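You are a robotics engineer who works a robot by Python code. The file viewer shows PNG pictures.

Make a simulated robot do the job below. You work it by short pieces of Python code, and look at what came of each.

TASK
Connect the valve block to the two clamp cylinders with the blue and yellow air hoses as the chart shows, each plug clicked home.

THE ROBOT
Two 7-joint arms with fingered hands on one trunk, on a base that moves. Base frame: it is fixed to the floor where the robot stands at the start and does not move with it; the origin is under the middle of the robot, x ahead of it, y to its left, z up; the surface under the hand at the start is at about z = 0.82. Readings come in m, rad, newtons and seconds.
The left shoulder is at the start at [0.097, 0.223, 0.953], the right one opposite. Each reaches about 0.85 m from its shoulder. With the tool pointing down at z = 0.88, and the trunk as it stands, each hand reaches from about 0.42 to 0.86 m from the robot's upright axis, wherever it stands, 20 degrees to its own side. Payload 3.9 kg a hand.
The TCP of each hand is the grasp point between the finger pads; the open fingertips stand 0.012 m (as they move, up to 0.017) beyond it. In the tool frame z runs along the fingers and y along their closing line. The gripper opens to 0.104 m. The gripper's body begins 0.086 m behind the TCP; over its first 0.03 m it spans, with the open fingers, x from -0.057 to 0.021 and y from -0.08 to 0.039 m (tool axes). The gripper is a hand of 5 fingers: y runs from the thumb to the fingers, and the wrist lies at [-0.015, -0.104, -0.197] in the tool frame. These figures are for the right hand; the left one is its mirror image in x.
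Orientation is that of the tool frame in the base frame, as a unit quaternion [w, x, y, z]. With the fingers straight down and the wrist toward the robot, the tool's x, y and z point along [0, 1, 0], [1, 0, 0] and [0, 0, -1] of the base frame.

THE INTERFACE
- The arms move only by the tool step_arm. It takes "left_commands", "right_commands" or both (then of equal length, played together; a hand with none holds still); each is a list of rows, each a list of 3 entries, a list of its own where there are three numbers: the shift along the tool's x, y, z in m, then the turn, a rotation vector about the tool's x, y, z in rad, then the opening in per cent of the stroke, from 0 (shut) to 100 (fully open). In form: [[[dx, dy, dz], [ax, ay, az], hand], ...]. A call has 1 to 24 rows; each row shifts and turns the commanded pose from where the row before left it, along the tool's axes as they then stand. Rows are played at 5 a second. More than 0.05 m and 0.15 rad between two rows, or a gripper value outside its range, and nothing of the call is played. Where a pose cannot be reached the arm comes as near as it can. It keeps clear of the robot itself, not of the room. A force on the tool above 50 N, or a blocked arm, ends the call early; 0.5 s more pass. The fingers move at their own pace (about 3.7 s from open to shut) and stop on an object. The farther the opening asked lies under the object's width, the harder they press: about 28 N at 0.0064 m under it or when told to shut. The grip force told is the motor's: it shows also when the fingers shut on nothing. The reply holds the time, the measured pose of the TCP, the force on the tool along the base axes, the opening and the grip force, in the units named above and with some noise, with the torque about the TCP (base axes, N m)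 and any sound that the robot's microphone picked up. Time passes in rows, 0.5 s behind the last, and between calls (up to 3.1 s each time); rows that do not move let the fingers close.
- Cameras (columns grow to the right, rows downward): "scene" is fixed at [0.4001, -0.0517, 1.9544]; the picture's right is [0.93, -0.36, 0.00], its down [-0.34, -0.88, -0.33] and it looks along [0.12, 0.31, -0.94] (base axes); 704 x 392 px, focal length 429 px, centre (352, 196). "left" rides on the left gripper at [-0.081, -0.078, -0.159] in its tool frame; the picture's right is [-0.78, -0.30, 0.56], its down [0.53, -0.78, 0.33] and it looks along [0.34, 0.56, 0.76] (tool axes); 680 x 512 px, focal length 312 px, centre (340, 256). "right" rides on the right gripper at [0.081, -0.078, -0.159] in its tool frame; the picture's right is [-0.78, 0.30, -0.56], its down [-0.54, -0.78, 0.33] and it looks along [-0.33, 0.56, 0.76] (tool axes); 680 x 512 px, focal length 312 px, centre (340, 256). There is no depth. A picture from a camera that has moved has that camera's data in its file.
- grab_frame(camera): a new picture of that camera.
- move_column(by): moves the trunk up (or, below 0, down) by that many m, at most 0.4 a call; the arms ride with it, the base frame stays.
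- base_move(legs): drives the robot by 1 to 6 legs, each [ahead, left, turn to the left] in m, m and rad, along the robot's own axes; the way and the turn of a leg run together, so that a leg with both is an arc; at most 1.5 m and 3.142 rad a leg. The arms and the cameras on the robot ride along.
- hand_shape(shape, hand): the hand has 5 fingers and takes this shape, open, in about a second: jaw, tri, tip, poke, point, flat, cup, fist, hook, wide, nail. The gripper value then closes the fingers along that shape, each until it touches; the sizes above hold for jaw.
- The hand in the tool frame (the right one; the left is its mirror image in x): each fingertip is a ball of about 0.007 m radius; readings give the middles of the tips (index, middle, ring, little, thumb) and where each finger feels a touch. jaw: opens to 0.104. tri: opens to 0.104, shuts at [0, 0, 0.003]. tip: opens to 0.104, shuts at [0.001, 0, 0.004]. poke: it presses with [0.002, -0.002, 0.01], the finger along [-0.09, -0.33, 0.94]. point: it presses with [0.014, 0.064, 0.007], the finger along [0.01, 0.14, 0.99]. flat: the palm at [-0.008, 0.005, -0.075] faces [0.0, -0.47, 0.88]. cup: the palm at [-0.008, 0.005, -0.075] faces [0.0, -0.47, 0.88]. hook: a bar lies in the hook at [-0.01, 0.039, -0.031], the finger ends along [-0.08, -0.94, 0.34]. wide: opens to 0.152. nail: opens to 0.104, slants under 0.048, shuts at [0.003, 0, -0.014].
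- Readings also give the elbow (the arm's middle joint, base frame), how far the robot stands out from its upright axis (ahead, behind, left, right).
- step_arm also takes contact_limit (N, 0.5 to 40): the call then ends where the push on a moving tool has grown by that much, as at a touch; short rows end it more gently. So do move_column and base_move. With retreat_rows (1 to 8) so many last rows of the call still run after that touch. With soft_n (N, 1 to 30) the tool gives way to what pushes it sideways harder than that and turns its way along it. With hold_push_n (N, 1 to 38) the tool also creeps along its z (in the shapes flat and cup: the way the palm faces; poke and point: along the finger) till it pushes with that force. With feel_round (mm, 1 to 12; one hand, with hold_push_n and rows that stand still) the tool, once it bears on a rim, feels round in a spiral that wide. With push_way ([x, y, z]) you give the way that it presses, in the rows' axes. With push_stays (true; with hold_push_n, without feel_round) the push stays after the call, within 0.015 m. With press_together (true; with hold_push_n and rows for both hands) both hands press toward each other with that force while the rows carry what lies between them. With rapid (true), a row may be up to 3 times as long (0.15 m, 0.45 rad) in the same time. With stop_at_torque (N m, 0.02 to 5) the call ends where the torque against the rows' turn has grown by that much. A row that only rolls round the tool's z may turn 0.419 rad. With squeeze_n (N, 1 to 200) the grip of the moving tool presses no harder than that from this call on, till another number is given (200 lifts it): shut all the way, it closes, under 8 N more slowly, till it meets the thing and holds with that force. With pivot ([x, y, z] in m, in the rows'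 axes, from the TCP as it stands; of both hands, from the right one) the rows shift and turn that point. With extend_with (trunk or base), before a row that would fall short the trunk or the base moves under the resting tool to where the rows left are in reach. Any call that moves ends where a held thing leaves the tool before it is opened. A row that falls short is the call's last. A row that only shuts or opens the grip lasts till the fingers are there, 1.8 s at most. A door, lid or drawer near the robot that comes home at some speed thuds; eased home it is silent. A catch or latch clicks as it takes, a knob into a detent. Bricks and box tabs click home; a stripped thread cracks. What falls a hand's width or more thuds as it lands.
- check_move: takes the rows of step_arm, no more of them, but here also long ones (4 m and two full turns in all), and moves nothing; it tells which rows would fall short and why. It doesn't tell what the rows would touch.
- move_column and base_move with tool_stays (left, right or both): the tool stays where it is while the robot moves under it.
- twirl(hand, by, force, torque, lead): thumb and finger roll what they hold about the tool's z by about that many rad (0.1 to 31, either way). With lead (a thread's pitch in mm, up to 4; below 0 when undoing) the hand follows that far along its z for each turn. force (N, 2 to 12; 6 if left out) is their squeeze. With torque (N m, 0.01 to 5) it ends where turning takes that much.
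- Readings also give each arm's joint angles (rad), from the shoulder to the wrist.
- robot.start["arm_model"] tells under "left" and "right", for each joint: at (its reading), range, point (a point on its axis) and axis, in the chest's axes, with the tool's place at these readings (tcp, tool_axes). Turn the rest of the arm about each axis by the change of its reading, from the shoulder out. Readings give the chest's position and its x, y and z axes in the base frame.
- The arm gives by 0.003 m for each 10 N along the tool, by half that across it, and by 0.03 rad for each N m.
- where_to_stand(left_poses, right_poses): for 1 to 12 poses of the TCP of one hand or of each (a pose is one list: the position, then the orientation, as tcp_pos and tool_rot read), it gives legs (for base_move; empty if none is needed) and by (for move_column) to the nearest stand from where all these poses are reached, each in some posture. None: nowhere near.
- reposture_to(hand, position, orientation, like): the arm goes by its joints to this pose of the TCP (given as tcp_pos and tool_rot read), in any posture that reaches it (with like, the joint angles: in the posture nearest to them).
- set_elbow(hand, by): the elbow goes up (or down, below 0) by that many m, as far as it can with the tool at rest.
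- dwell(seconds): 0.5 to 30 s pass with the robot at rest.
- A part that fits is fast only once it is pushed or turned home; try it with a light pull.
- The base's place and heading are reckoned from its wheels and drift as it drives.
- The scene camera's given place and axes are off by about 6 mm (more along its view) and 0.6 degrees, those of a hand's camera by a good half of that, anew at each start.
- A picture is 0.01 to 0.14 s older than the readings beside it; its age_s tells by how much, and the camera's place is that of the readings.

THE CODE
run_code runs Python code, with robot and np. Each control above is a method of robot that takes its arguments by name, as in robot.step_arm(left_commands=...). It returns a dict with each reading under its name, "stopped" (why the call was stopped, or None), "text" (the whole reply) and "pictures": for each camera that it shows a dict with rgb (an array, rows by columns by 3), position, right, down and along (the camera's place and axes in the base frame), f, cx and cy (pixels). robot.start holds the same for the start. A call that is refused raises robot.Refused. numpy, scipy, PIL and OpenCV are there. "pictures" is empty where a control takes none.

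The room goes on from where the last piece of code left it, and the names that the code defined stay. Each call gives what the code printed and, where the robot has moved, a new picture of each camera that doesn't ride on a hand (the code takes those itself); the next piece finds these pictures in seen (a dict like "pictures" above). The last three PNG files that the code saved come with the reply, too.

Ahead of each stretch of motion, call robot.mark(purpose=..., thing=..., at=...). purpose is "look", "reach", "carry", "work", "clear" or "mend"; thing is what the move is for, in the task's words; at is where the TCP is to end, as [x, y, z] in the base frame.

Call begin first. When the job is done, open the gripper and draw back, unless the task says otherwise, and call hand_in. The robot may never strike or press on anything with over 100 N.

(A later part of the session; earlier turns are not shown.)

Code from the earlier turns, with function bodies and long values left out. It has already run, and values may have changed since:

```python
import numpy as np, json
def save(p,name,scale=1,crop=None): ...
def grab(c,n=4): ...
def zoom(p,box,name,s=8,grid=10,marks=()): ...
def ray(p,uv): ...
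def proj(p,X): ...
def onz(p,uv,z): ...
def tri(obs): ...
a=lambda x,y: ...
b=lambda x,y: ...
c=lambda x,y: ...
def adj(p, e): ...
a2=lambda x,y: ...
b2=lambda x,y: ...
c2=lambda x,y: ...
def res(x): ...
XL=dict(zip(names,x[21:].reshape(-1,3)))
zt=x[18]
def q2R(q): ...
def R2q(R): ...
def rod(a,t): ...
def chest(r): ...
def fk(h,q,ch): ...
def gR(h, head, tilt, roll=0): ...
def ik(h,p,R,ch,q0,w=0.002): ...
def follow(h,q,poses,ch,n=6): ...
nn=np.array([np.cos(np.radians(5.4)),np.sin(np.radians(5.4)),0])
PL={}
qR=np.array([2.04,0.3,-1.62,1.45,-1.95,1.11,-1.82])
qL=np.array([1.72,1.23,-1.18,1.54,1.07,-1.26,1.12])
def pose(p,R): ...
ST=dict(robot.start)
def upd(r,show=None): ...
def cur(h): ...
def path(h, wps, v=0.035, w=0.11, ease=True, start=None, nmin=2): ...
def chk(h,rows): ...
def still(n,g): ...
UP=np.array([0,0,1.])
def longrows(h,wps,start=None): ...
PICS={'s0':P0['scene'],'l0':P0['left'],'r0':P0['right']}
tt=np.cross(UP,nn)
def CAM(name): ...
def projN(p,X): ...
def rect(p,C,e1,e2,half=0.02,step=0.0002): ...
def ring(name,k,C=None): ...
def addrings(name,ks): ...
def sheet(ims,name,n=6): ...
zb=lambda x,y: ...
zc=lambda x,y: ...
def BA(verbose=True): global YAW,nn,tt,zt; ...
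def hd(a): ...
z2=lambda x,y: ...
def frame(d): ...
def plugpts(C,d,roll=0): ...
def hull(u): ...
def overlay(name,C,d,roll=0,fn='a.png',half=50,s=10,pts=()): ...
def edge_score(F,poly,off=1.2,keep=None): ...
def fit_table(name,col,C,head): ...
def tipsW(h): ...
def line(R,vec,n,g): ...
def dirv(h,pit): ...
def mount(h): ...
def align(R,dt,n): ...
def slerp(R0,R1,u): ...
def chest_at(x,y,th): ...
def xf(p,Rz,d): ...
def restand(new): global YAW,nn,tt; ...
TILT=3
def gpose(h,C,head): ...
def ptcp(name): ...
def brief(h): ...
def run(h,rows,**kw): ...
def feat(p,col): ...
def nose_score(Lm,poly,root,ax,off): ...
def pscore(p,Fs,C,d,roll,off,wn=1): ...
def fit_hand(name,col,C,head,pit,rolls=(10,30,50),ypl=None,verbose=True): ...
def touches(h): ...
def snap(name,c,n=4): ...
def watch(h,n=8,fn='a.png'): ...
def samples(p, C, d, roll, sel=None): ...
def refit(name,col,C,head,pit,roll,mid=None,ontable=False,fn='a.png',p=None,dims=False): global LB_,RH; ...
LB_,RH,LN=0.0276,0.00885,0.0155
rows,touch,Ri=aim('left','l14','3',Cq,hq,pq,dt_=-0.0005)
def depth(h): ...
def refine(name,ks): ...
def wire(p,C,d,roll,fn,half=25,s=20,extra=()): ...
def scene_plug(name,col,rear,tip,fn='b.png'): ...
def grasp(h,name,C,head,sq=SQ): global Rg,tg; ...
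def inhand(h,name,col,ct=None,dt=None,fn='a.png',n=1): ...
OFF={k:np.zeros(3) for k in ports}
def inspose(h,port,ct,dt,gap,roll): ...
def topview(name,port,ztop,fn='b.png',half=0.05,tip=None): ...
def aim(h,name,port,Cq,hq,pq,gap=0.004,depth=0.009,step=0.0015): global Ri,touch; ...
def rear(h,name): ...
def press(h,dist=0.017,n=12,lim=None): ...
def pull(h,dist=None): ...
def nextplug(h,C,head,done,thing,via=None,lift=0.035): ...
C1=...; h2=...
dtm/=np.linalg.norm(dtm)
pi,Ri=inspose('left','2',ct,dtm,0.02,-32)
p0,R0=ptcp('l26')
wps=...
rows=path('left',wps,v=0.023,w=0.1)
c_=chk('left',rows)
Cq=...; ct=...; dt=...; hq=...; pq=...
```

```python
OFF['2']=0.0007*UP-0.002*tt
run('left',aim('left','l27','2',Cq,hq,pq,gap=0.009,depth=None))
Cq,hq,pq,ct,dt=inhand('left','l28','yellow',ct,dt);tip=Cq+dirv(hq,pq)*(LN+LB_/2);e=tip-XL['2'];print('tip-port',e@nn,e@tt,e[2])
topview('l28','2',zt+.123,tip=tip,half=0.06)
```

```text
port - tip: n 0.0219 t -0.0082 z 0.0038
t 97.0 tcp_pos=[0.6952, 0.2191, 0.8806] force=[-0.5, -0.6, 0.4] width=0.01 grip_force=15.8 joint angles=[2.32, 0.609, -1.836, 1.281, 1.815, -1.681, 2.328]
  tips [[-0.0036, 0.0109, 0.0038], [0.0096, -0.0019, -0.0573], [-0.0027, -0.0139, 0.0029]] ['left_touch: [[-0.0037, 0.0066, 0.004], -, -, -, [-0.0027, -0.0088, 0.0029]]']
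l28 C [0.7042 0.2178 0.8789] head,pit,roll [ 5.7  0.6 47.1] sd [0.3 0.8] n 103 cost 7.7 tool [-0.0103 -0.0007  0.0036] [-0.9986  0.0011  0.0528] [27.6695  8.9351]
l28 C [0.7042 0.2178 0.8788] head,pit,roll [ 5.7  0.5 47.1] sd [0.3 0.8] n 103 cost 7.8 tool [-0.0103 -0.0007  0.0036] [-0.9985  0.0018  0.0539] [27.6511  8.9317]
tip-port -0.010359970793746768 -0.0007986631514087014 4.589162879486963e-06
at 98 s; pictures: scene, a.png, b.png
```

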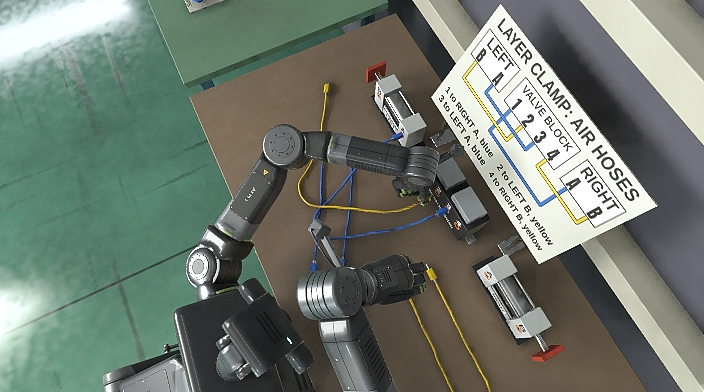

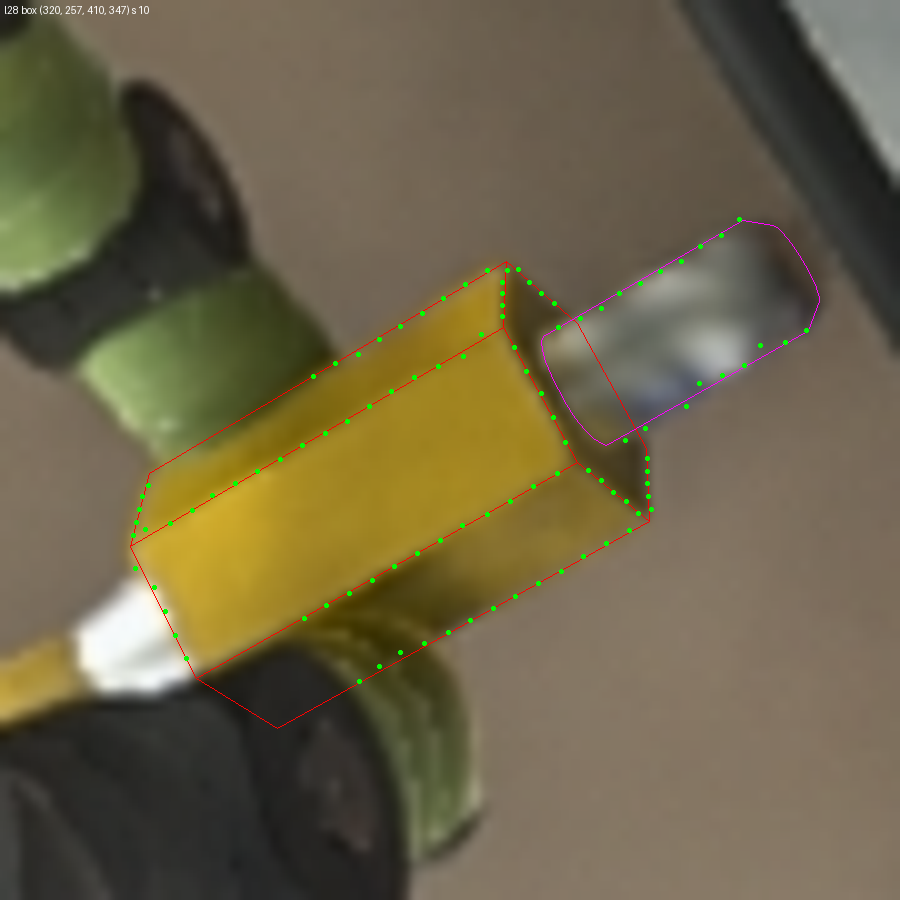

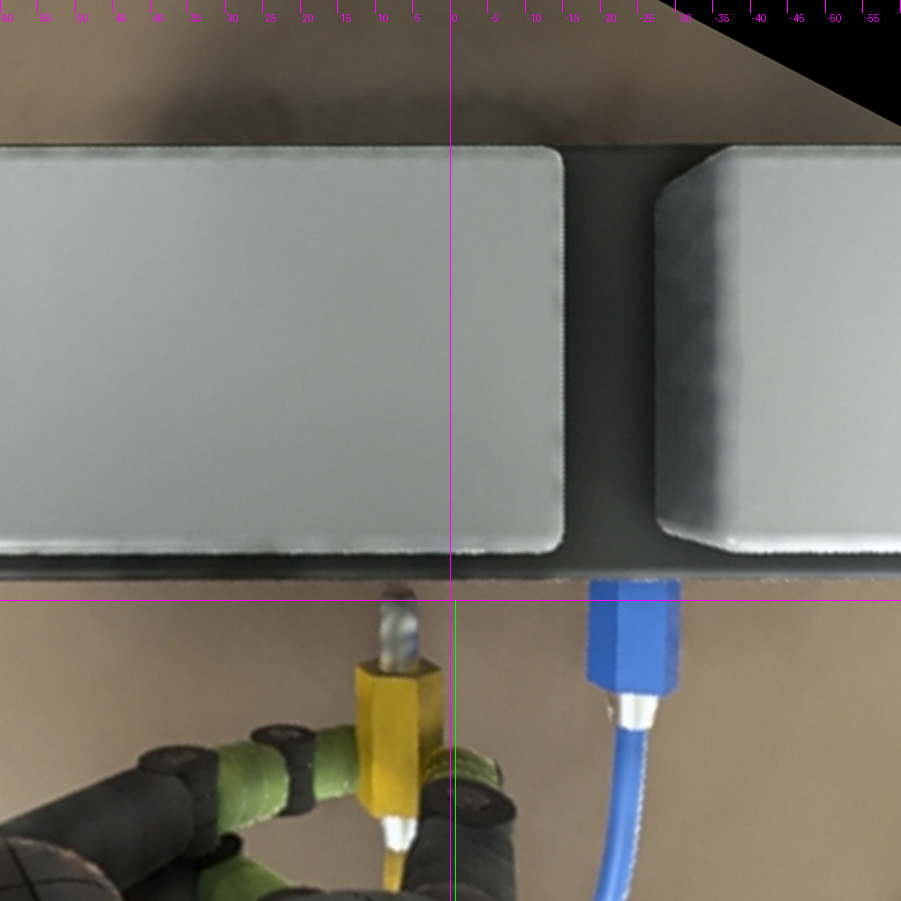

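```python
OFF['2']=0.0007*UP-0.0003*tt
rows=aim('left','l28','2',Cq,hq,pq,depth=0.012)
robot.mark(purpose='work',thing='yellow air hose plug into valve block port 2',at=(touch+LN*nn).tolist())
run('left',rows,contact_limit=7);depth('left')
if (cur('left')[0]-touch)@nn>0.0085: print(press('left'))
rear('left','l29')
snap('s29','scene',2);C,h1=scene_plug('s29','yellow',(325.3,98),(327.5,81),fn='c.png');save(PICS['s29'],'s.png',2)
```

```text
port - tip: n 0.0104 t 0.0005 z 0.0007
t 101.1 tcp_pos=[0.7148, 0.2226, 0.8824] force=[-2.5, 0.6, -0.7] width=0.01 grip_force=16.0 joint angles=[2.304, 0.552, -1.855, 1.15, 1.824, -1.682, 2.246]
  tips [[-0.0036, 0.0109, 0.0038], [0.0096, -0.0019, -0.0573], [-0.0033, -0.0137, 0.0023]] ['left_touch: [[-0.0047, 0.008, 0.0042], -, -, -, [-0.0026, -0.0081, 0.0029]]', "stopped in row 13 (left hand): the force on the tool changed by as much as was asked; the commanded pose now lies on the row's line, as far along as the tool got"]
depth 0.0111 side 0.0009 up 0.0004 | F n -2.4 t 0.8 z -0.7 [0.01, 0.03, -0.02]
t 104.1 tcp_pos=[0.7244, 0.2227, 0.882] force=[-17.6, -2.6, 1.2] width=0.0077 grip_force=28.3 joint angles=[2.279, 0.504, -1.852, 1.044, 1.82, -1.696, 2.189]
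  tips [[-0.0009, 0.0111, 0.0043], [0.0096, -0.0019, -0.0573], [0.0021, -0.0129, 0.0022]] ['left_touch: [[-0.0005, 0.0066, 0.0041], -, -, -, [0.0023, -0.0088, 0.0031]]', 'heard: snap']
depth 0.0207 side 0.0001 up -0.0000 | F n -17.8 t -0.9 z 1.2 [-0.03, 0.1, 0.08]
True
plug [0.5919 0.6645 0.8285] 68.4836287508312 by hand [0.5851 0.6582 0.8285] 63.61084977400316 to face 0.10922432377488273
at 104 s; pictures: scene, b.png, c.png, s.png
```

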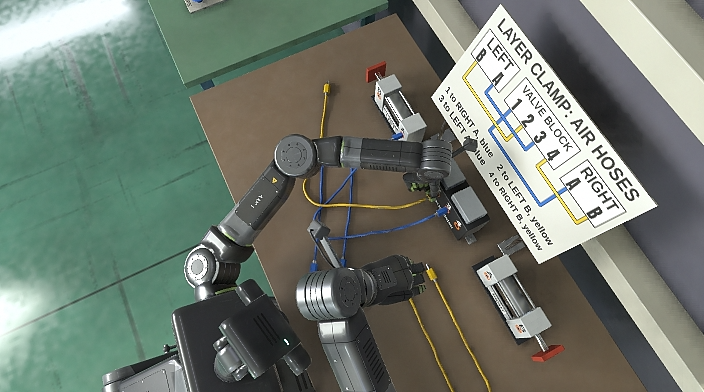

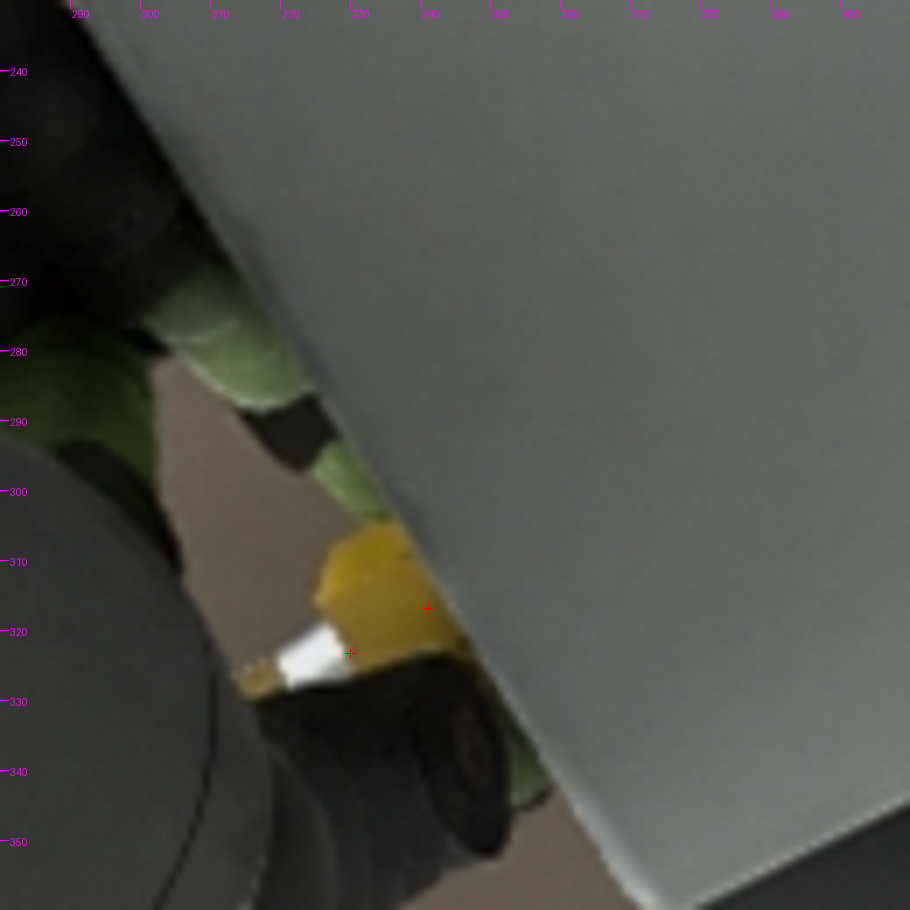

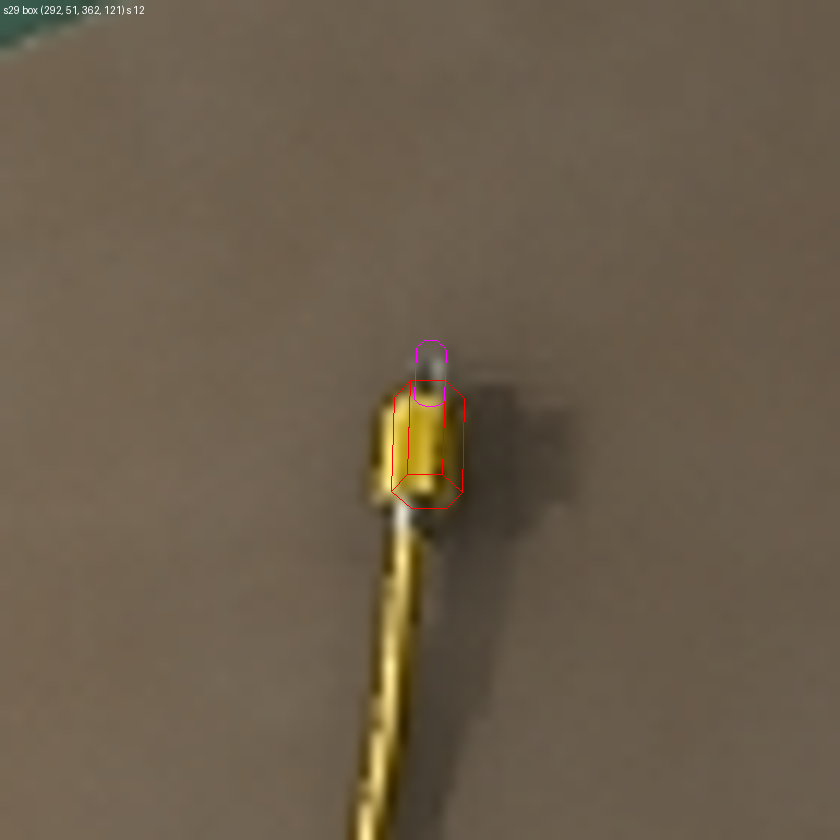

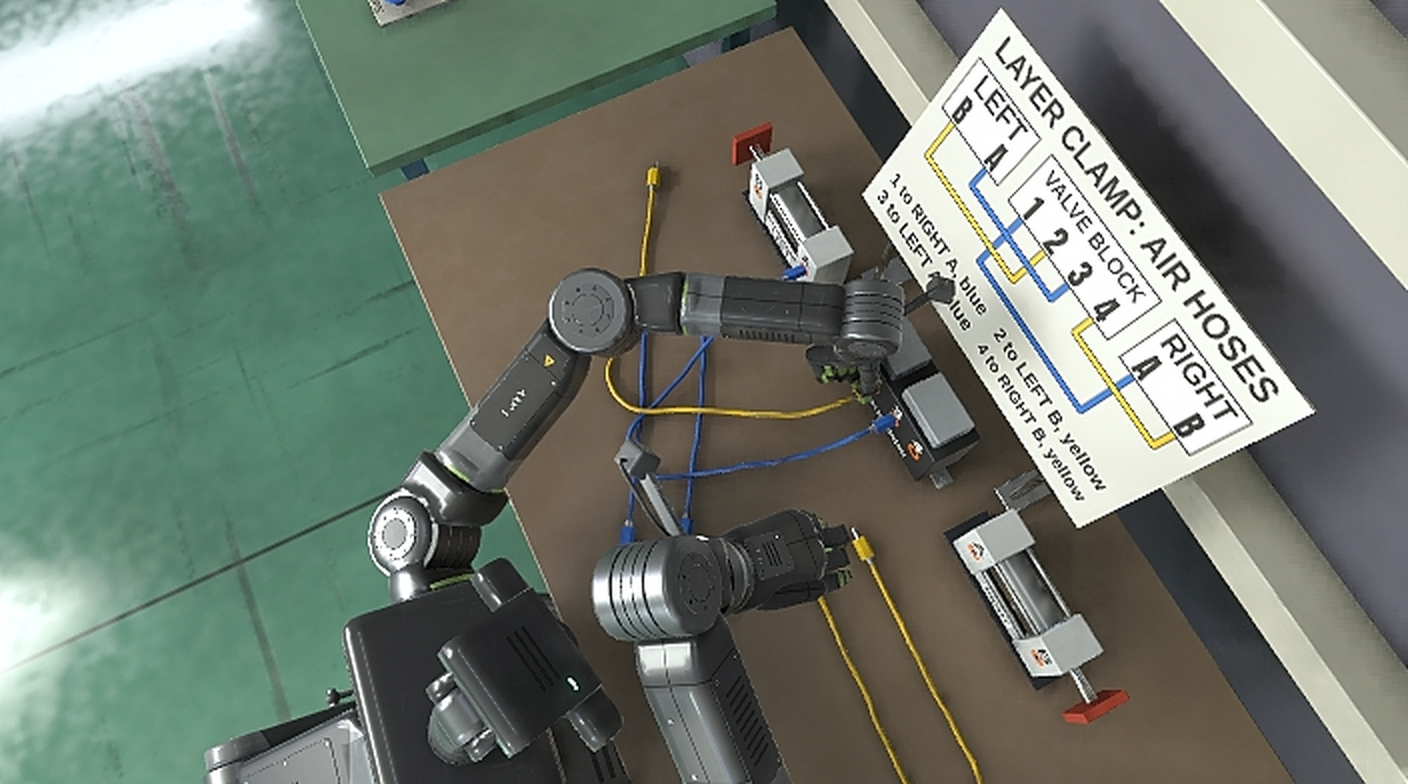

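```python
C=np.array([0.589,0.662,zt+.008]);h1=64
snap('r29','right',2);p=CAM('r29')
for k,(u,v) in dict(B2a=((185,668),(238,736)),B2b=((47,798),(118,873)),YRa=((553,543),(496,510)),YRb=((516,627),(450,595))).items():
    A,B=onz(p,np.array(u)/2,zt+.008),onz(p,np.array(v)/2,zt+.008);d=(B-A)/np.linalg.norm(B-A)
    PL[k]=fit_table('r29','blue' if k[0]=='B' else 'yellow',(A+B)/2-.0035*d,np.degrees(np.arctan2(d[1],d[0])));print(k,PL[k])
save(PICS['r29'],'r.png',2)
CHB=(chest(ST)[0]-np.array([0.057,0,0]),chest(ST)[1])
def chest_at(x,y,th,dz=0):
    Rz=rod(UP,np.radians(th));return np.array([x,y,dz])+Rz@CHB[0],Rz@CHB[1]
qn=np.array(ST['left_joint angles'])
for st in [(0.057,0,0),(0.045,0.12,5),(0.04,0.2,5),(0.04,0.2,20)]:
    print(st)
    follow('left',qn,[('YL1',*gpose('left',C,h1)),('YL1up',gpose('left',C,h1)[0]+.03*UP,gpose('left',C,h1)[1])]+[(k,XL[k]-0.03*nn,gR('left',YAW,TILT,-ro)) for k,ro in [('LB',15),('1',30)]],chest_at(*st),4)
    follow('left',qL,[(k,*gpose('left',*PL[k])) for k in ['B2a','B2b']],chest_at(*st),4)
    follow('right',qR,[(k,*gpose('right',*PL[k])) for k in ['YRa','YRb']]+[(k,XL[k]-0.012*nn,gR('right',YAW,TILT,ro)) for k,ro in [('4',40),('RB',25)]],chest_at(*st),4)
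print(robot.where_to_stand(left_poses=[pose(*gpose('left',C,h1)),pose(XL['LB']-0.012*nn,gR('left',YAW,TILT,-10))])['text'])
```

```text
B2a (array([0.4443, 0.143 , 0.8285]), np.float64(-117.44599975520185))
B2b (array([0.3697, 0.1602, 0.8285]), np.float64(-116.19398588932248))
YRa (array([0.6565, 0.038 , 0.8285]), np.float64(97.08318522403637))
YRb (array([0.5755, 0.0339, 0.8285]), np.float64(95.11690832259904))
(0.057, 0, 0)
YL1 [ 2.02  0.68 -1.61  0.14  0.93 -1.95  2.  ] err 0.0029 0.007 elb [0.42 0.41 0.99] wr [0.66 0.59 1.03]
YL1up [ 2.06  0.67 -1.34  0.13  0.62 -2.    1.96] err 0.0056 0.013 elb [0.42 0.41 1.01] wr [0.66 0.58 1.06]
LB [ 2.19  0.87 -1.68  0.81  1.24 -1.75  1.54] err 0.0000 0.000 elb [0.37 0.46 1.02] wr [0.66 0.5  1.1 ]
1 [ 2.26  0.63 -1.79  1.15  1.72 -1.74  2.17] err 0.0000 0.000 elb [0.41 0.4  1.06] wr [0.68 0.27 1.1 ]
B2a [ 2.09  1.12 -1.45  2.5   1.4  -1.26  0.99] err 0.0078 0.019 elb [0.31 0.51 0.99] wr [0.38 0.22 1.03]
B2b [ 2.47  1.2  -1.72  2.5   1.68 -1.21  0.89] err 0.0535 0.130 elb [0.27 0.52 1.03] wr [0.37 0.24 1.06]
YRa [ 2.14  0.28 -1.68  1.62 -1.93  1.27 -1.82] err 0.0000 0.000 elb [ 0.47 -0.29  1.04] wr [ 0.56 -0.    1.03]
YRb [ 2.21  0.32 -1.7   1.92 -1.93  1.38 -1.54] err 0.0000 0.000 elb [ 0.46 -0.31  1.06] wr [ 0.48 -0.01  1.03]
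4 [ 2.12 -0.39 -1.56  0.16 -1.42  1.68 -1.06] err 0.0147 0.036 elb [ 0.44 -0.08  1.03] wr [0.7  0.06 1.09]
RB [ 2.2   0.19 -1.83  0.66 -1.44  1.74 -1.22] err 0.0000 0.000 elb [ 0.46 -0.27  1.05] wr [ 0.74 -0.15  1.1 ]
(0.045, 0.12, 5)
YL1 [ 2.26  0.6  -2.3   0.75  1.77 -2.    2.55] err 0.0000 0.000 elb [0.37 0.55 1.05] wr [0.67 0.59 1.03]
YL1up [ 2.33  0.55 -2.46  0.71  1.88 -2.    2.49] err 0.0000 0.000 elb [0.37 0.53 1.07] wr [0.67 0.59 1.06]
LB [ 2.24  0.62 -1.83  0.96  1.45 -1.77  1.85] err 0.0000 0.000 elb [0.37 0.55 1.05] wr [0.66 0.5  1.1 ]
1 [ 2.22  0.21 -1.76  0.9   1.78 -1.73  2.27] err 0.0000 0.000 elb [0.42 0.43 1.06] wr [0.68 0.27 1.1 ]
B2a [ 2.1   0.51 -1.49  2.32  1.22 -1.34  1.34] err 0.0000 0.000 elb [0.4  0.52 1.02] wr [0.37 0.22 1.03]
B2b [ 2.29  0.5  -1.55  2.5   1.33 -1.32  1.58] err 0.0124 0.031 elb [0.38 0.51 1.08] wr [0.31 0.22 1.04]
YRa [ 2.08  0.74 -1.6   1.85 -1.96  1.29 -1.99] err 0.0000 0.000 elb [ 0.43 -0.28  1.01] wr [ 0.56 -0.    1.03]
YRb [ 2.13  0.83 -1.6   2.16 -1.97  1.41 -1.76] err 0.0000 0.000 elb [ 0.41 -0.3   1.01] wr [ 0.48 -0.01  1.03]
4 [ 2.18  0.16 -1.73  0.76 -1.27  1.65 -0.95] err 0.0000 0.000 elb [ 0.48 -0.1   1.05] wr [0.72 0.07 1.1 ]
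RB [ 2.22  0.53 -1.83  0.75 -1.53  1.72 -1.38] err 0.0000 0.000 elb [ 0.45 -0.22  1.05] wr [ 0.74 -0.15  1.1 ]
(0.04, 0.2, 5)
YL1 [ 2.32  0.54 -2.33  0.95  1.92 -2.    2.79] err 0.0000 0.000 elb [0.37 0.61 1.07] wr [0.67 0.59 1.03]
YL1up [ 2.4   0.49 -2.46  0.92  2.02 -2.    2.73] err 0.0000 0.000 elb [0.37 0.6  1.09] wr [0.67 0.59 1.06]
LB [ 2.28  0.51 -1.89  1.04  1.56 -1.79  2.03] err 0.0000 0.000 elb [0.38 0.6  1.06] wr [0.66 0.5  1.1 ]
1 [ 2.19 -0.01 -1.71  0.71  1.76 -1.76  2.3 ] err 0.0000 0.000 elb [0.43 0.44 1.05] wr [0.68 0.27 1.1 ]
B2a [ 2.14  0.24 -1.53  2.15  1.2  -1.35  1.45] err 0.0000 0.000 elb [0.42 0.51 1.04] wr [0.37 0.22 1.03]
B2b [ 2.25  0.21 -1.53  2.38  1.25 -1.41  1.73] err 0.0000 0.000 elb [0.41 0.51 1.07] wr [0.29 0.23 1.03]
YRa [ 2.03  0.95 -1.53  1.87 -1.93  1.26 -2.19] err 0.0000 0.000 elb [ 0.38 -0.25  0.99] wr [ 0.56 -0.    1.03]
YRb [ 2.03  1.08 -1.49  2.18 -1.95  1.38 -1.99] err 0.0000 0.000 elb [ 0.35 -0.28  0.98] wr [ 0.48 -0.01  1.03]
4 [ 2.2   0.35 -1.75  0.88 -1.27  1.64 -1.02] err 0.0000 0.000 elb [ 0.46 -0.08  1.05] wr [0.72 0.07 1.1 ]
RB [ 2.18  0.56 -1.77  0.53 -1.62  1.72 -1.62] err 0.0000 0.000 elb [ 0.45 -0.15  1.04] wr [ 0.74 -0.15  1.1 ]
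(0.04, 0.2, 20)
YL1 [ 2.15 -0.01 -2.56  0.39  2.16 -2.    2.5 ] err 0.0054 0.019 elb [0.36 0.54 1.03] wr [0.66 0.59 1.03]
YL1up [ 2.23  0.01 -2.56  0.47  2.18 -2.    2.51] err 0.0098 0.038 elb [0.35 0.54 1.05] wr [0.65 0.59 1.06]
LB [ 2.12 -0.06 -1.63  0.4   1.34 -1.79  1.72] err 0.0001 0.000 elb [0.37 0.51 1.03] wr [0.66 0.5  1.1 ]
1 [ 2.15 -0.39 -1.57  0.41  1.63 -1.72  2.14] err 0.0269 0.067 elb [0.37 0.41 1.03] wr [0.65 0.29 1.09]
B2a [ 2.11 -0.04 -1.51  1.93  1.21 -1.25  1.27] err 0.0000 0.000 elb [0.36 0.52 1.03] wr [0.37 0.22 1.03]
B2b [ 2.2  -0.01 -1.5   2.19  1.23 -1.31  1.54] err 0.0000 0.000 elb [0.35 0.53 1.06] wr [0.29 0.23 1.03]
YRa [ 1.84  1.39 -1.29  2.06 -1.94  1.35 -2.21] err 0.0000 0.000 elb [ 0.39 -0.25  0.96] wr [ 0.56 -0.    1.03]
YRb [ 1.61  1.53 -1.    2.36 -1.91  1.44 -2.04] err 0.0000 0.000 elb [ 0.35 -0.27  0.96] wr [ 0.48 -0.01  1.03]
4 [ 2.25  0.84 -1.74  1.26 -1.35  1.69 -0.87] err 0.0000 0.000 elb [ 0.49 -0.12  1.04] wr [0.72 0.07 1.1 ]
RB [ 2.3   1.09 -1.76  0.94 -1.75  1.81 -1.5 ] err 0.0000 0.000 elb [ 0.45 -0.19  1.02] wr [ 0.74 -0.15  1.1 ]
legs: [[0.075, 0.225, 0.0]]
by: 0.1
at 104 s; pictures: scene, r.png
```

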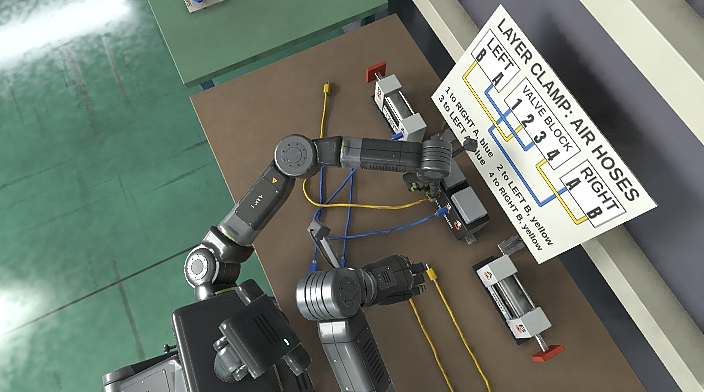

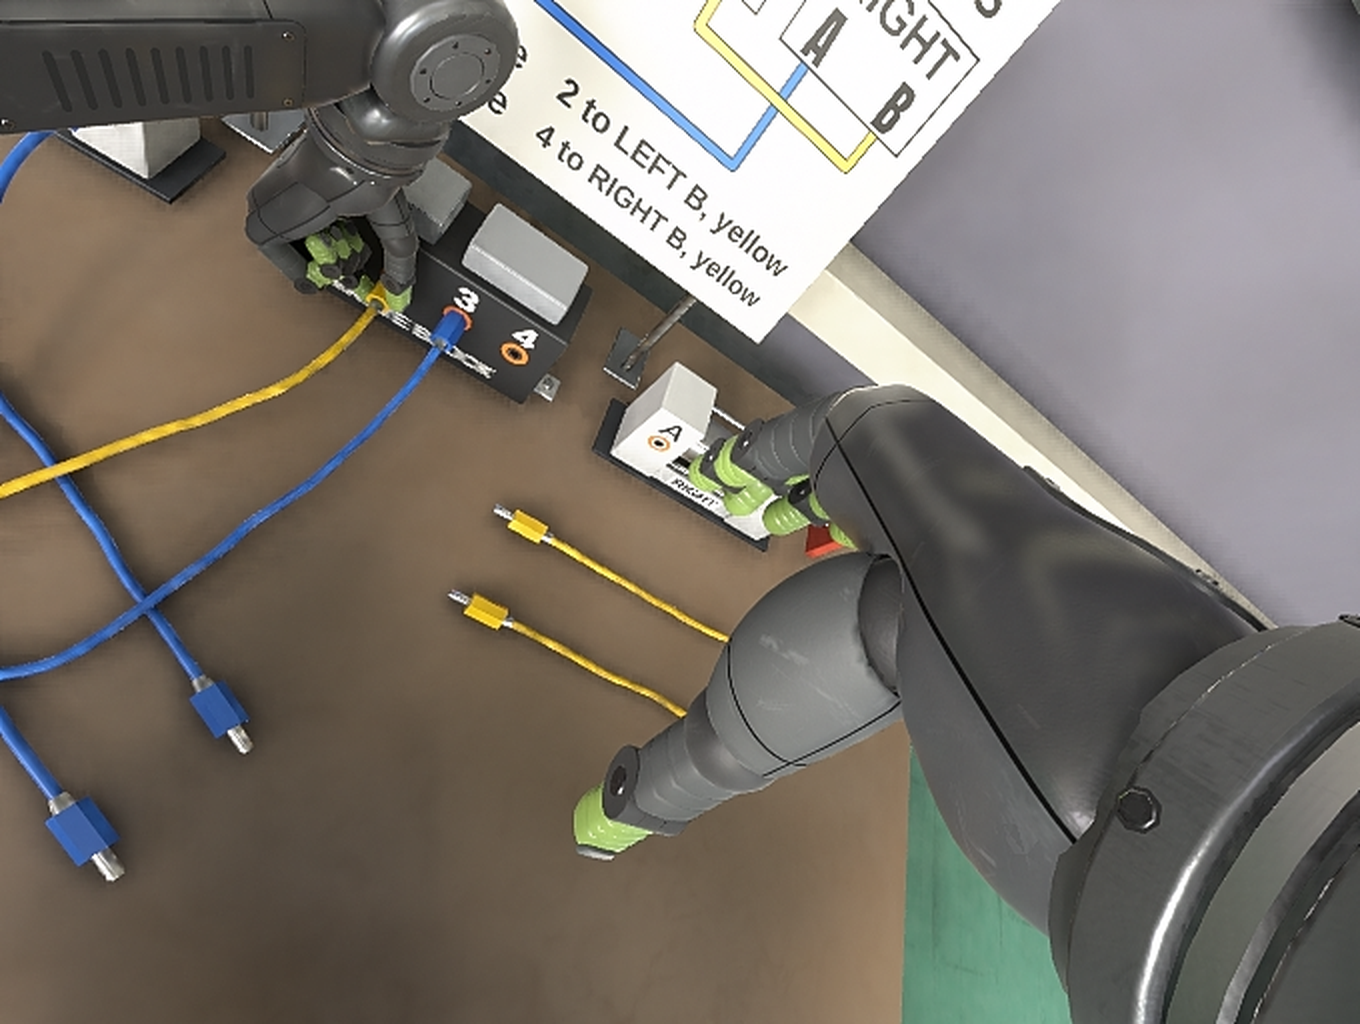

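```python
p0,R0=cur('left');back=p0-0.022*nn-0.04*R0[:,2]
for hh in [58,54,50]:
  for TILT in [3,5]:
    tg,Rg=gpose('left',C,hh)
    print(hh,TILT);follow('left',qn,[('up',tg+.024*UP,Rg),('g',tg,Rg)],chest(ST),4)
    print(chk('left',longrows('left',[(back,R0,34),(np.array([0.63,0.52,0.905]),slerp(R0,Rg,.55),34),(tg+.024*UP,Rg,34),(tg-.003*UP,Rg,34),(XL['LB']-0.06*nn,gR('left',YAW,3,-10),34),(XL['LB']-0.01*nn,gR('left',YAW,3,-10),34)])).split('\n')[0])
TILT=3
```

```text
58 3
up [ 2.09  0.77 -1.7   0.34  0.99 -1.99  1.98] err 0.0000 0.000 elb [0.4  0.44 1.01] wr [0.66 0.58 1.05]
g [ 2.06  0.81 -1.76  0.42  1.08 -1.97  2.05] err 0.0000 0.000 elb [0.39 0.45 1.  ] wr [0.66 0.58 1.03]
every row is in reach
58 5
up [ 2.13  0.83 -1.81  0.48  1.09 -1.99  2.08] err 0.0000 0.000 elb [0.38 0.45 1.01] wr [0.66 0.58 1.05]
g [ 2.09  0.86 -1.82  0.53  1.13 -1.96  2.14] err 0.0000 0.000 elb [0.38 0.46 1.  ] wr [0.66 0.58 1.03]
every row is in reach
54 3
up [ 2.13  0.84 -1.81  0.5   1.09 -1.98  2.01] err 0.0000 0.000 elb [0.38 0.45 1.01] wr [0.65 0.58 1.05]
g [ 2.1   0.87 -1.82  0.55  1.12 -1.95  2.06] err 0.0000 0.000 elb [0.38 0.46 1.  ] wr [0.65 0.58 1.03]
every row is in reach
54 5
up [ 2.16  0.88 -1.85  0.6   1.12 -1.97  2.08] err 0.0000 0.000 elb [0.37 0.46 1.01] wr [0.65 0.57 1.05]
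g [ 2.12  0.9  -1.84  0.64  1.14 -1.95  2.13] err 0.0000 0.000 elb [0.37 0.47 1.  ] wr [0.65 0.57 1.03]
every row is in reach
50 3
up [ 2.16  0.89 -1.84  0.61  1.11 -1.96  2.  ] err 0.0000 0.000 elb [0.37 0.47 1.01] wr [0.65 0.57 1.05]
g [ 2.12  0.91 -1.84  0.65  1.13 -1.94  2.05] err 0.0000 0.000 elb [0.36 0.47 1.  ] wr [0.65 0.57 1.03]
every row is in reach
50 5
up [ 2.18  0.92 -1.86  0.69  1.11 -1.96  2.06] err 0.0000 0.000 elb [0.36 0.47 1.01] wr [0.64 0.57 1.05]
g [ 2.13  0.95 -1.84  0.73  1.12 -1.93  2.11] err 0.0000 0.000 elb [0.36 0.48 1.  ] wr [0.64 0.57 1.03]
every row is in reach
at 104 s; pictures: scene
```

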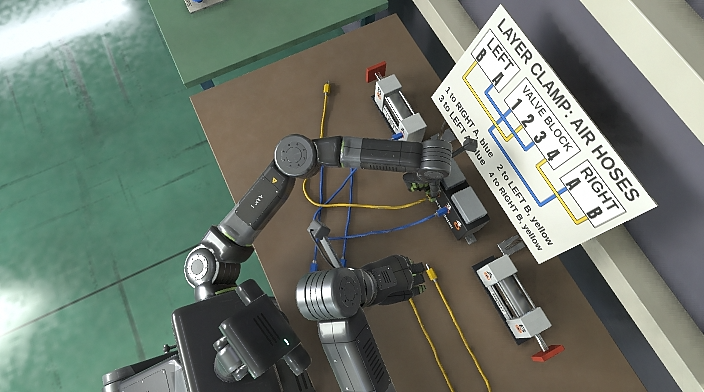

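```python
TILT=4;BACK=0.004
def skew(C,hp,hh): return C-BACK*hd(hp)+BACK*hd(hh)
if pull('left'):
    if nextplug('left',skew(C,h1,54),54,'yellow air hose plug in valve block port 2','second plug of the yellow air hose',via=[((0.64,0.41,0.925),0.3),((0.603,0.585,0.885),0.75)]):
        snap('l30','left',2);C1,h2=fit_table('l30','yellow',C,h1);C1,h2,_,_=refit('l30','yellow',C1,h2,0,0,ontable=1);save(PICS['l30'],'l.png',2)
```

```text
t 105.7 tcp_pos=[0.7227, 0.2231, 0.8823] force=[8.8, 1.4, 0.0] width=0.0077 grip_force=18.0 joint angles=[2.295, 0.543, -1.845, 1.124, 1.812, -1.684, 2.238]
  tips [[-0.0003, 0.0101, 0.0041], [0.0096, -0.0019, -0.0573], [0.0003, -0.0141, 0.0031]] ['left_mean force: [7.18, 0.73, 1.07]', 'left_touch: [[-0.001, 0.0057, 0.004], -, -, -, [-0.0004, -0.0094, 0.0042]]']
depth 0.0190 side 0.0006 up 0.0003 | F n 8.9 t 0.6 z 0.0 [-0.02, -0.03, 0.02]
23 every row is in reach
t 108.5 tcp_pos=[0.723, 0.2239, 0.8823] force=[-0.3, 0.7, 0.0] width=0.0297 grip_force=0.1 joint angles=[2.29, 0.538, -1.843, 1.107, 1.81, -1.684, 2.229]
  tips [[0.0009, 0.0221, 0.0044], [0.0078, -0.0034, -0.0495], [0.0001, -0.0237, 0.0032]] ['left_mean force: [0.6, -0.08, 0.1]']
t 113.7 tcp_pos=[0.5838, 0.6603, 0.8566] force=[0.0, 0.1, -0.2] width=0.0349 grip_force=0.2 joint angles=[2.272, 0.86, -2.145, 0.613, 1.339, -1.925, 2.091]
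  tips [[0.0, 0.0253, 0.0039], [0.0079, -0.0037, -0.0484], [0.0003, -0.026, 0.0027]] []
l30 C [0.5891 0.6639 0.8285] head,pit,roll [64.4 -0.1  2.3] sd [0.3 0.3] n 87 cost 12.6 tool [-0.0049 -0.002   0.0279] [-0.9792  0.19    0.0707]
at 114 s; pictures: scene, a.png, l.png
```

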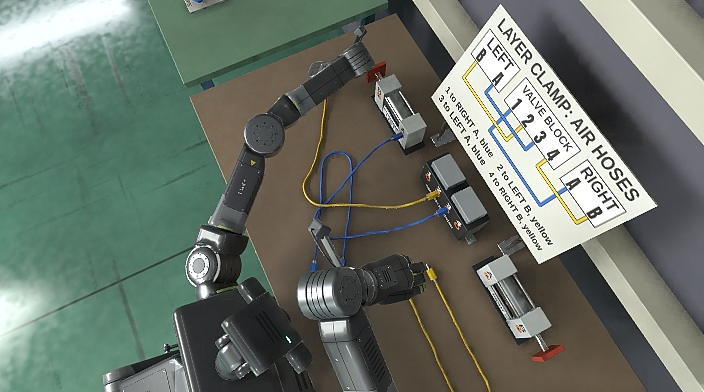

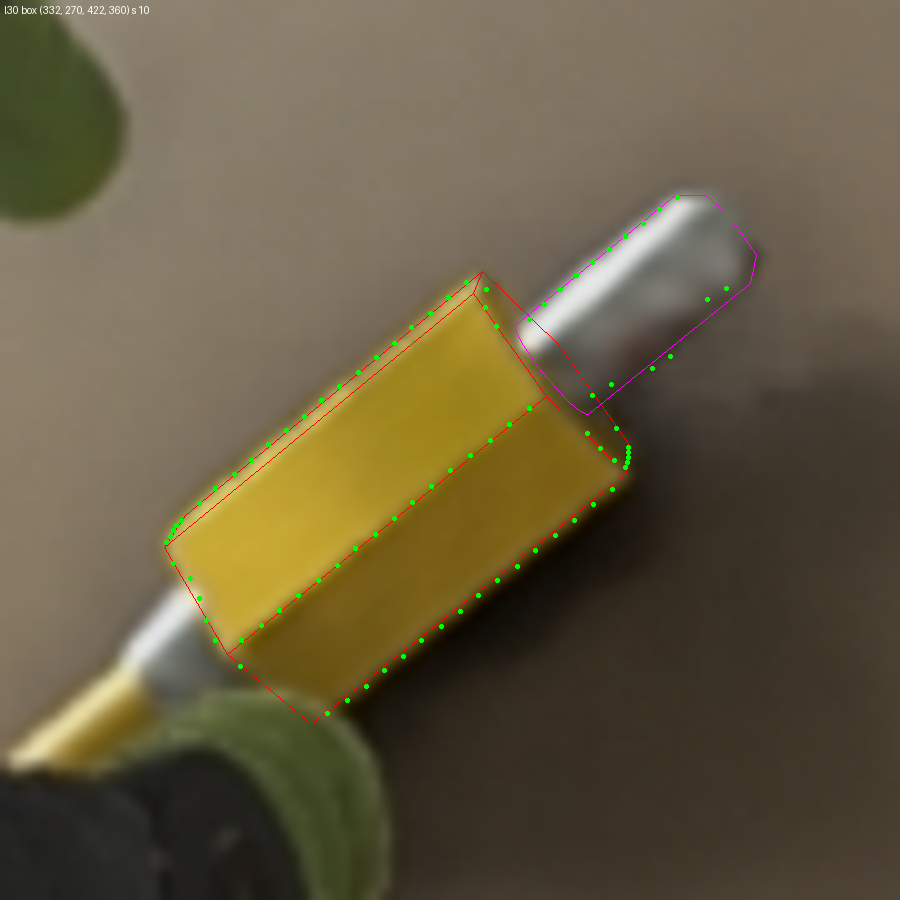

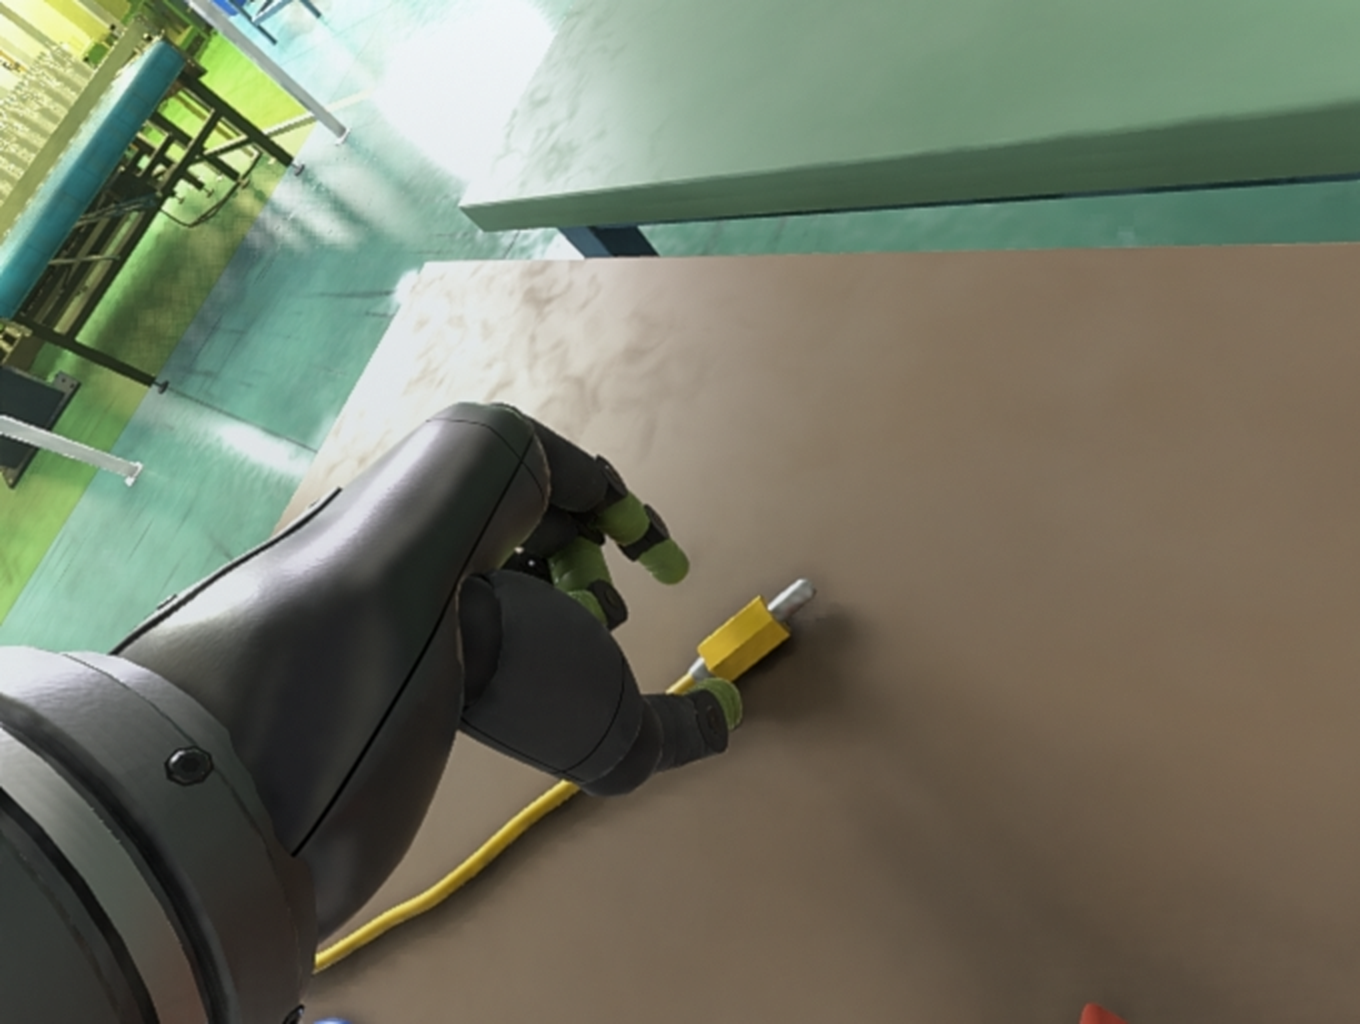

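```python
if grasp('left','l30',skew(C1,h2,56),56):
    Cq,hq,pq,ct,dt=inhand('left','l31','yellow')
```

```text
t 116.9 tcp_pos=[0.5864, 0.6611, 0.832] force=[1.2, -0.6, 1.4] width=0.0359 grip_force=0.1 joint angles=[2.21, 0.831, -2.189, 0.546, 1.415, -1.888, 2.129]
  tips [[-0.0003, 0.0241, 0.0039], [0.0079, -0.0037, -0.0484], [0.0003, -0.026, 0.0027]] ['left_touch: [[-0.0037, 0.0261, 0.0119], -, -, -, -]', "stopped in row 13 (left hand): the force on the tool changed by as much as was asked; the commanded pose now lies on the row's line, as far along as the tool got"]
t 119.0 tcp_pos=[0.5861, 0.6612, 0.8328] force=[-1.2, 0.4, 1.9] width=0.011 grip_force=15.8 joint angles=[2.211, 0.833, -2.187, 0.548, 1.415, -1.888, 2.131]
  tips [[-0.0006, 0.0094, 0.0046], [0.0088, -0.0035, -0.0556], [0.0006, -0.0169, 0.0025]] ['left_mean force: [-0.44, 0.44, 2.6]', 'left_touch: [[-0.0008, 0.0053, 0.0026], -, -, -, [0.0008, -0.0117, 0.0038]]']
l31 C [0.5917 0.6616 0.8275] head,pit,roll [60.2 -5.5 73.1] sd [0.7 1.2] n 93 cost 23.3 tool [-0.0038 -0.0036  0.0042] [-0.984   0.0646  0.1658] [27.6555  9.1201]
l31 C [0.5917 0.6616 0.8275] head,pit,roll [60.2 -5.5 73.1] sd [0.7 1.2] n 93 cost 23.7 tool [-0.0038 -0.0036  0.0042] [-0.984   0.0647  0.1661] [27.648   9.1278]
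at 119 s; pictures: scene, a.png
```

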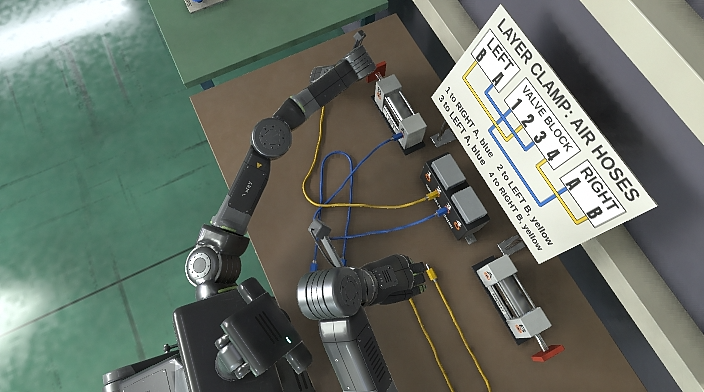

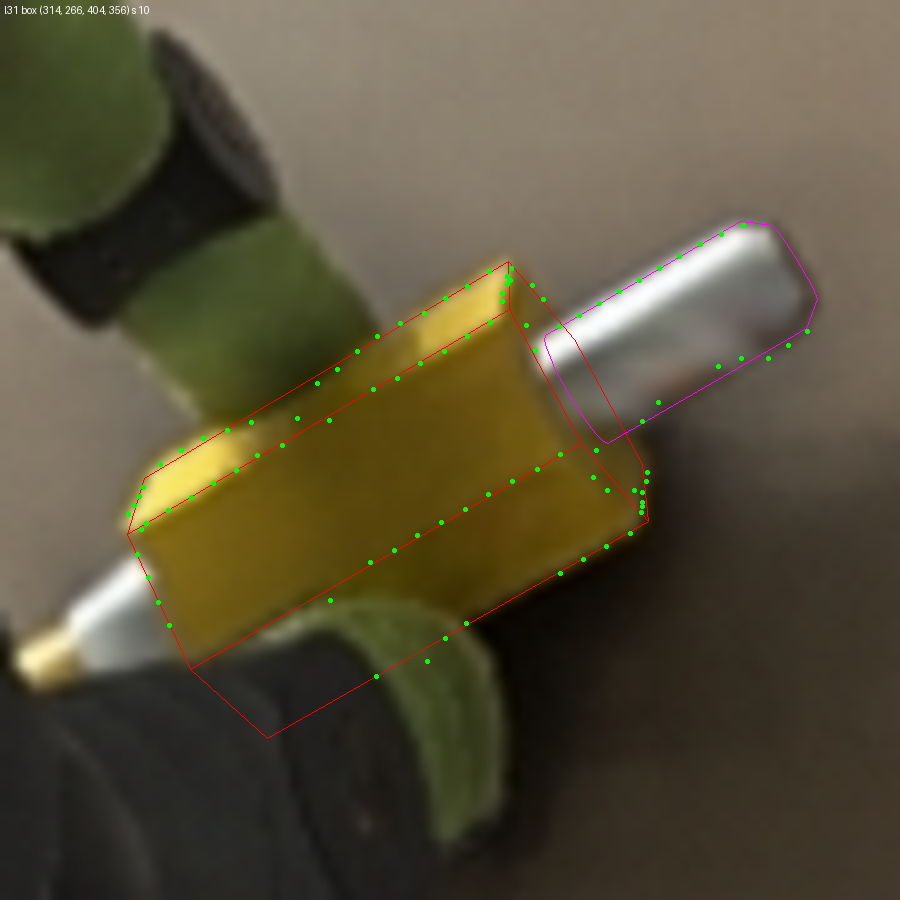

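```python
OFF['LB']=0.0007*UP+0.001*tt-0.001*nn
dtm=np.array([-0.997,0.045,0.04]);dtm/=np.linalg.norm(dtm);ct=np.array([-0.005,-0.003,0.004])
pi,Ri=inspose('left','LB',ct,dtm,0.017,-10)
p0,R0=ptcp('l31')
wps=[(p0+0.022*UP-0.005*tt,slerp(R0,Ri,0.1),0),(pi-0.03*nn+0.025*tt-0.003*UP,slerp(R0,Ri,0.75),0),(pi,Ri,0)]
rows=path('left',wps,v=0.016,w=0.08);c_=chk('left',rows);print(len(rows),c_[:300])
if c_.startswith('every'):
    robot.mark(purpose='carry',thing='yellow air hose plug to LEFT B',at=pi.tolist())
    run('left',rows)
    Cq,hq,pq,ct,dt=inhand('left','l32','yellow',ct,dtm);tip=Cq+dirv(hq,pq)*(LN+LB_/2);e=tip-XL['LB'];print('tip-port',e@nn,e@tt,e[2])
    topview('l32','LB',zt+.098,tip=tip)
```

```text
14 every row is in reach
left fingertips at the last pose, as now bent (base frame): [[0.66, 0.561, 0.877], [0.648, 0.559, 0.938], [0.631, 0.556, 0.945], [0.62, 0.556, 0.949], [0.659, 0.536, 0.883]]
t 122.3 tcp_pos=[0.659, 0.5523, 0.8832] force=[-0.4, 0.6, -0.2] width=0.0093 grip_force=16.3 joint angles=[2.421, 0.946, -2.058, 1.059, 1.386, -1.682, 1.63]
  tips [[-0.0008, 0.0097, 0.0035], [0.0078, -0.0018, -0.0595], [-0.0072, -0.016, 0.0034]] ['left_touch: [[-0.002, 0.0063, 0.0032], -, -, -, [-0.0052, -0.0097, 0.0038]]']
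l32 C [0.6658 0.5521 0.8804] head,pit,roll [ 28.3  -7.7 -54.7] sd [0.6 1.2] n 68 cost 6.8 tool [-0.0072 -0.0001  0.004 ] [-0.8886  0.4488  0.0942] [28.2271  8.7706]
l32 C [0.6658 0.5521 0.8804] head,pit,roll [ 28.3  -7.6 -54.7] sd [0.6 1.2] n 68 cost 6.7 tool [-0.0072 -0.0001  0.004 ] [-0.8888  0.4488  0.0928] [28.2249  8.7726]
tip-port -0.019672466816309322 0.012742538039309742 -0.002652505774232372
at 123 s; pictures: scene, a.png, b.png
```

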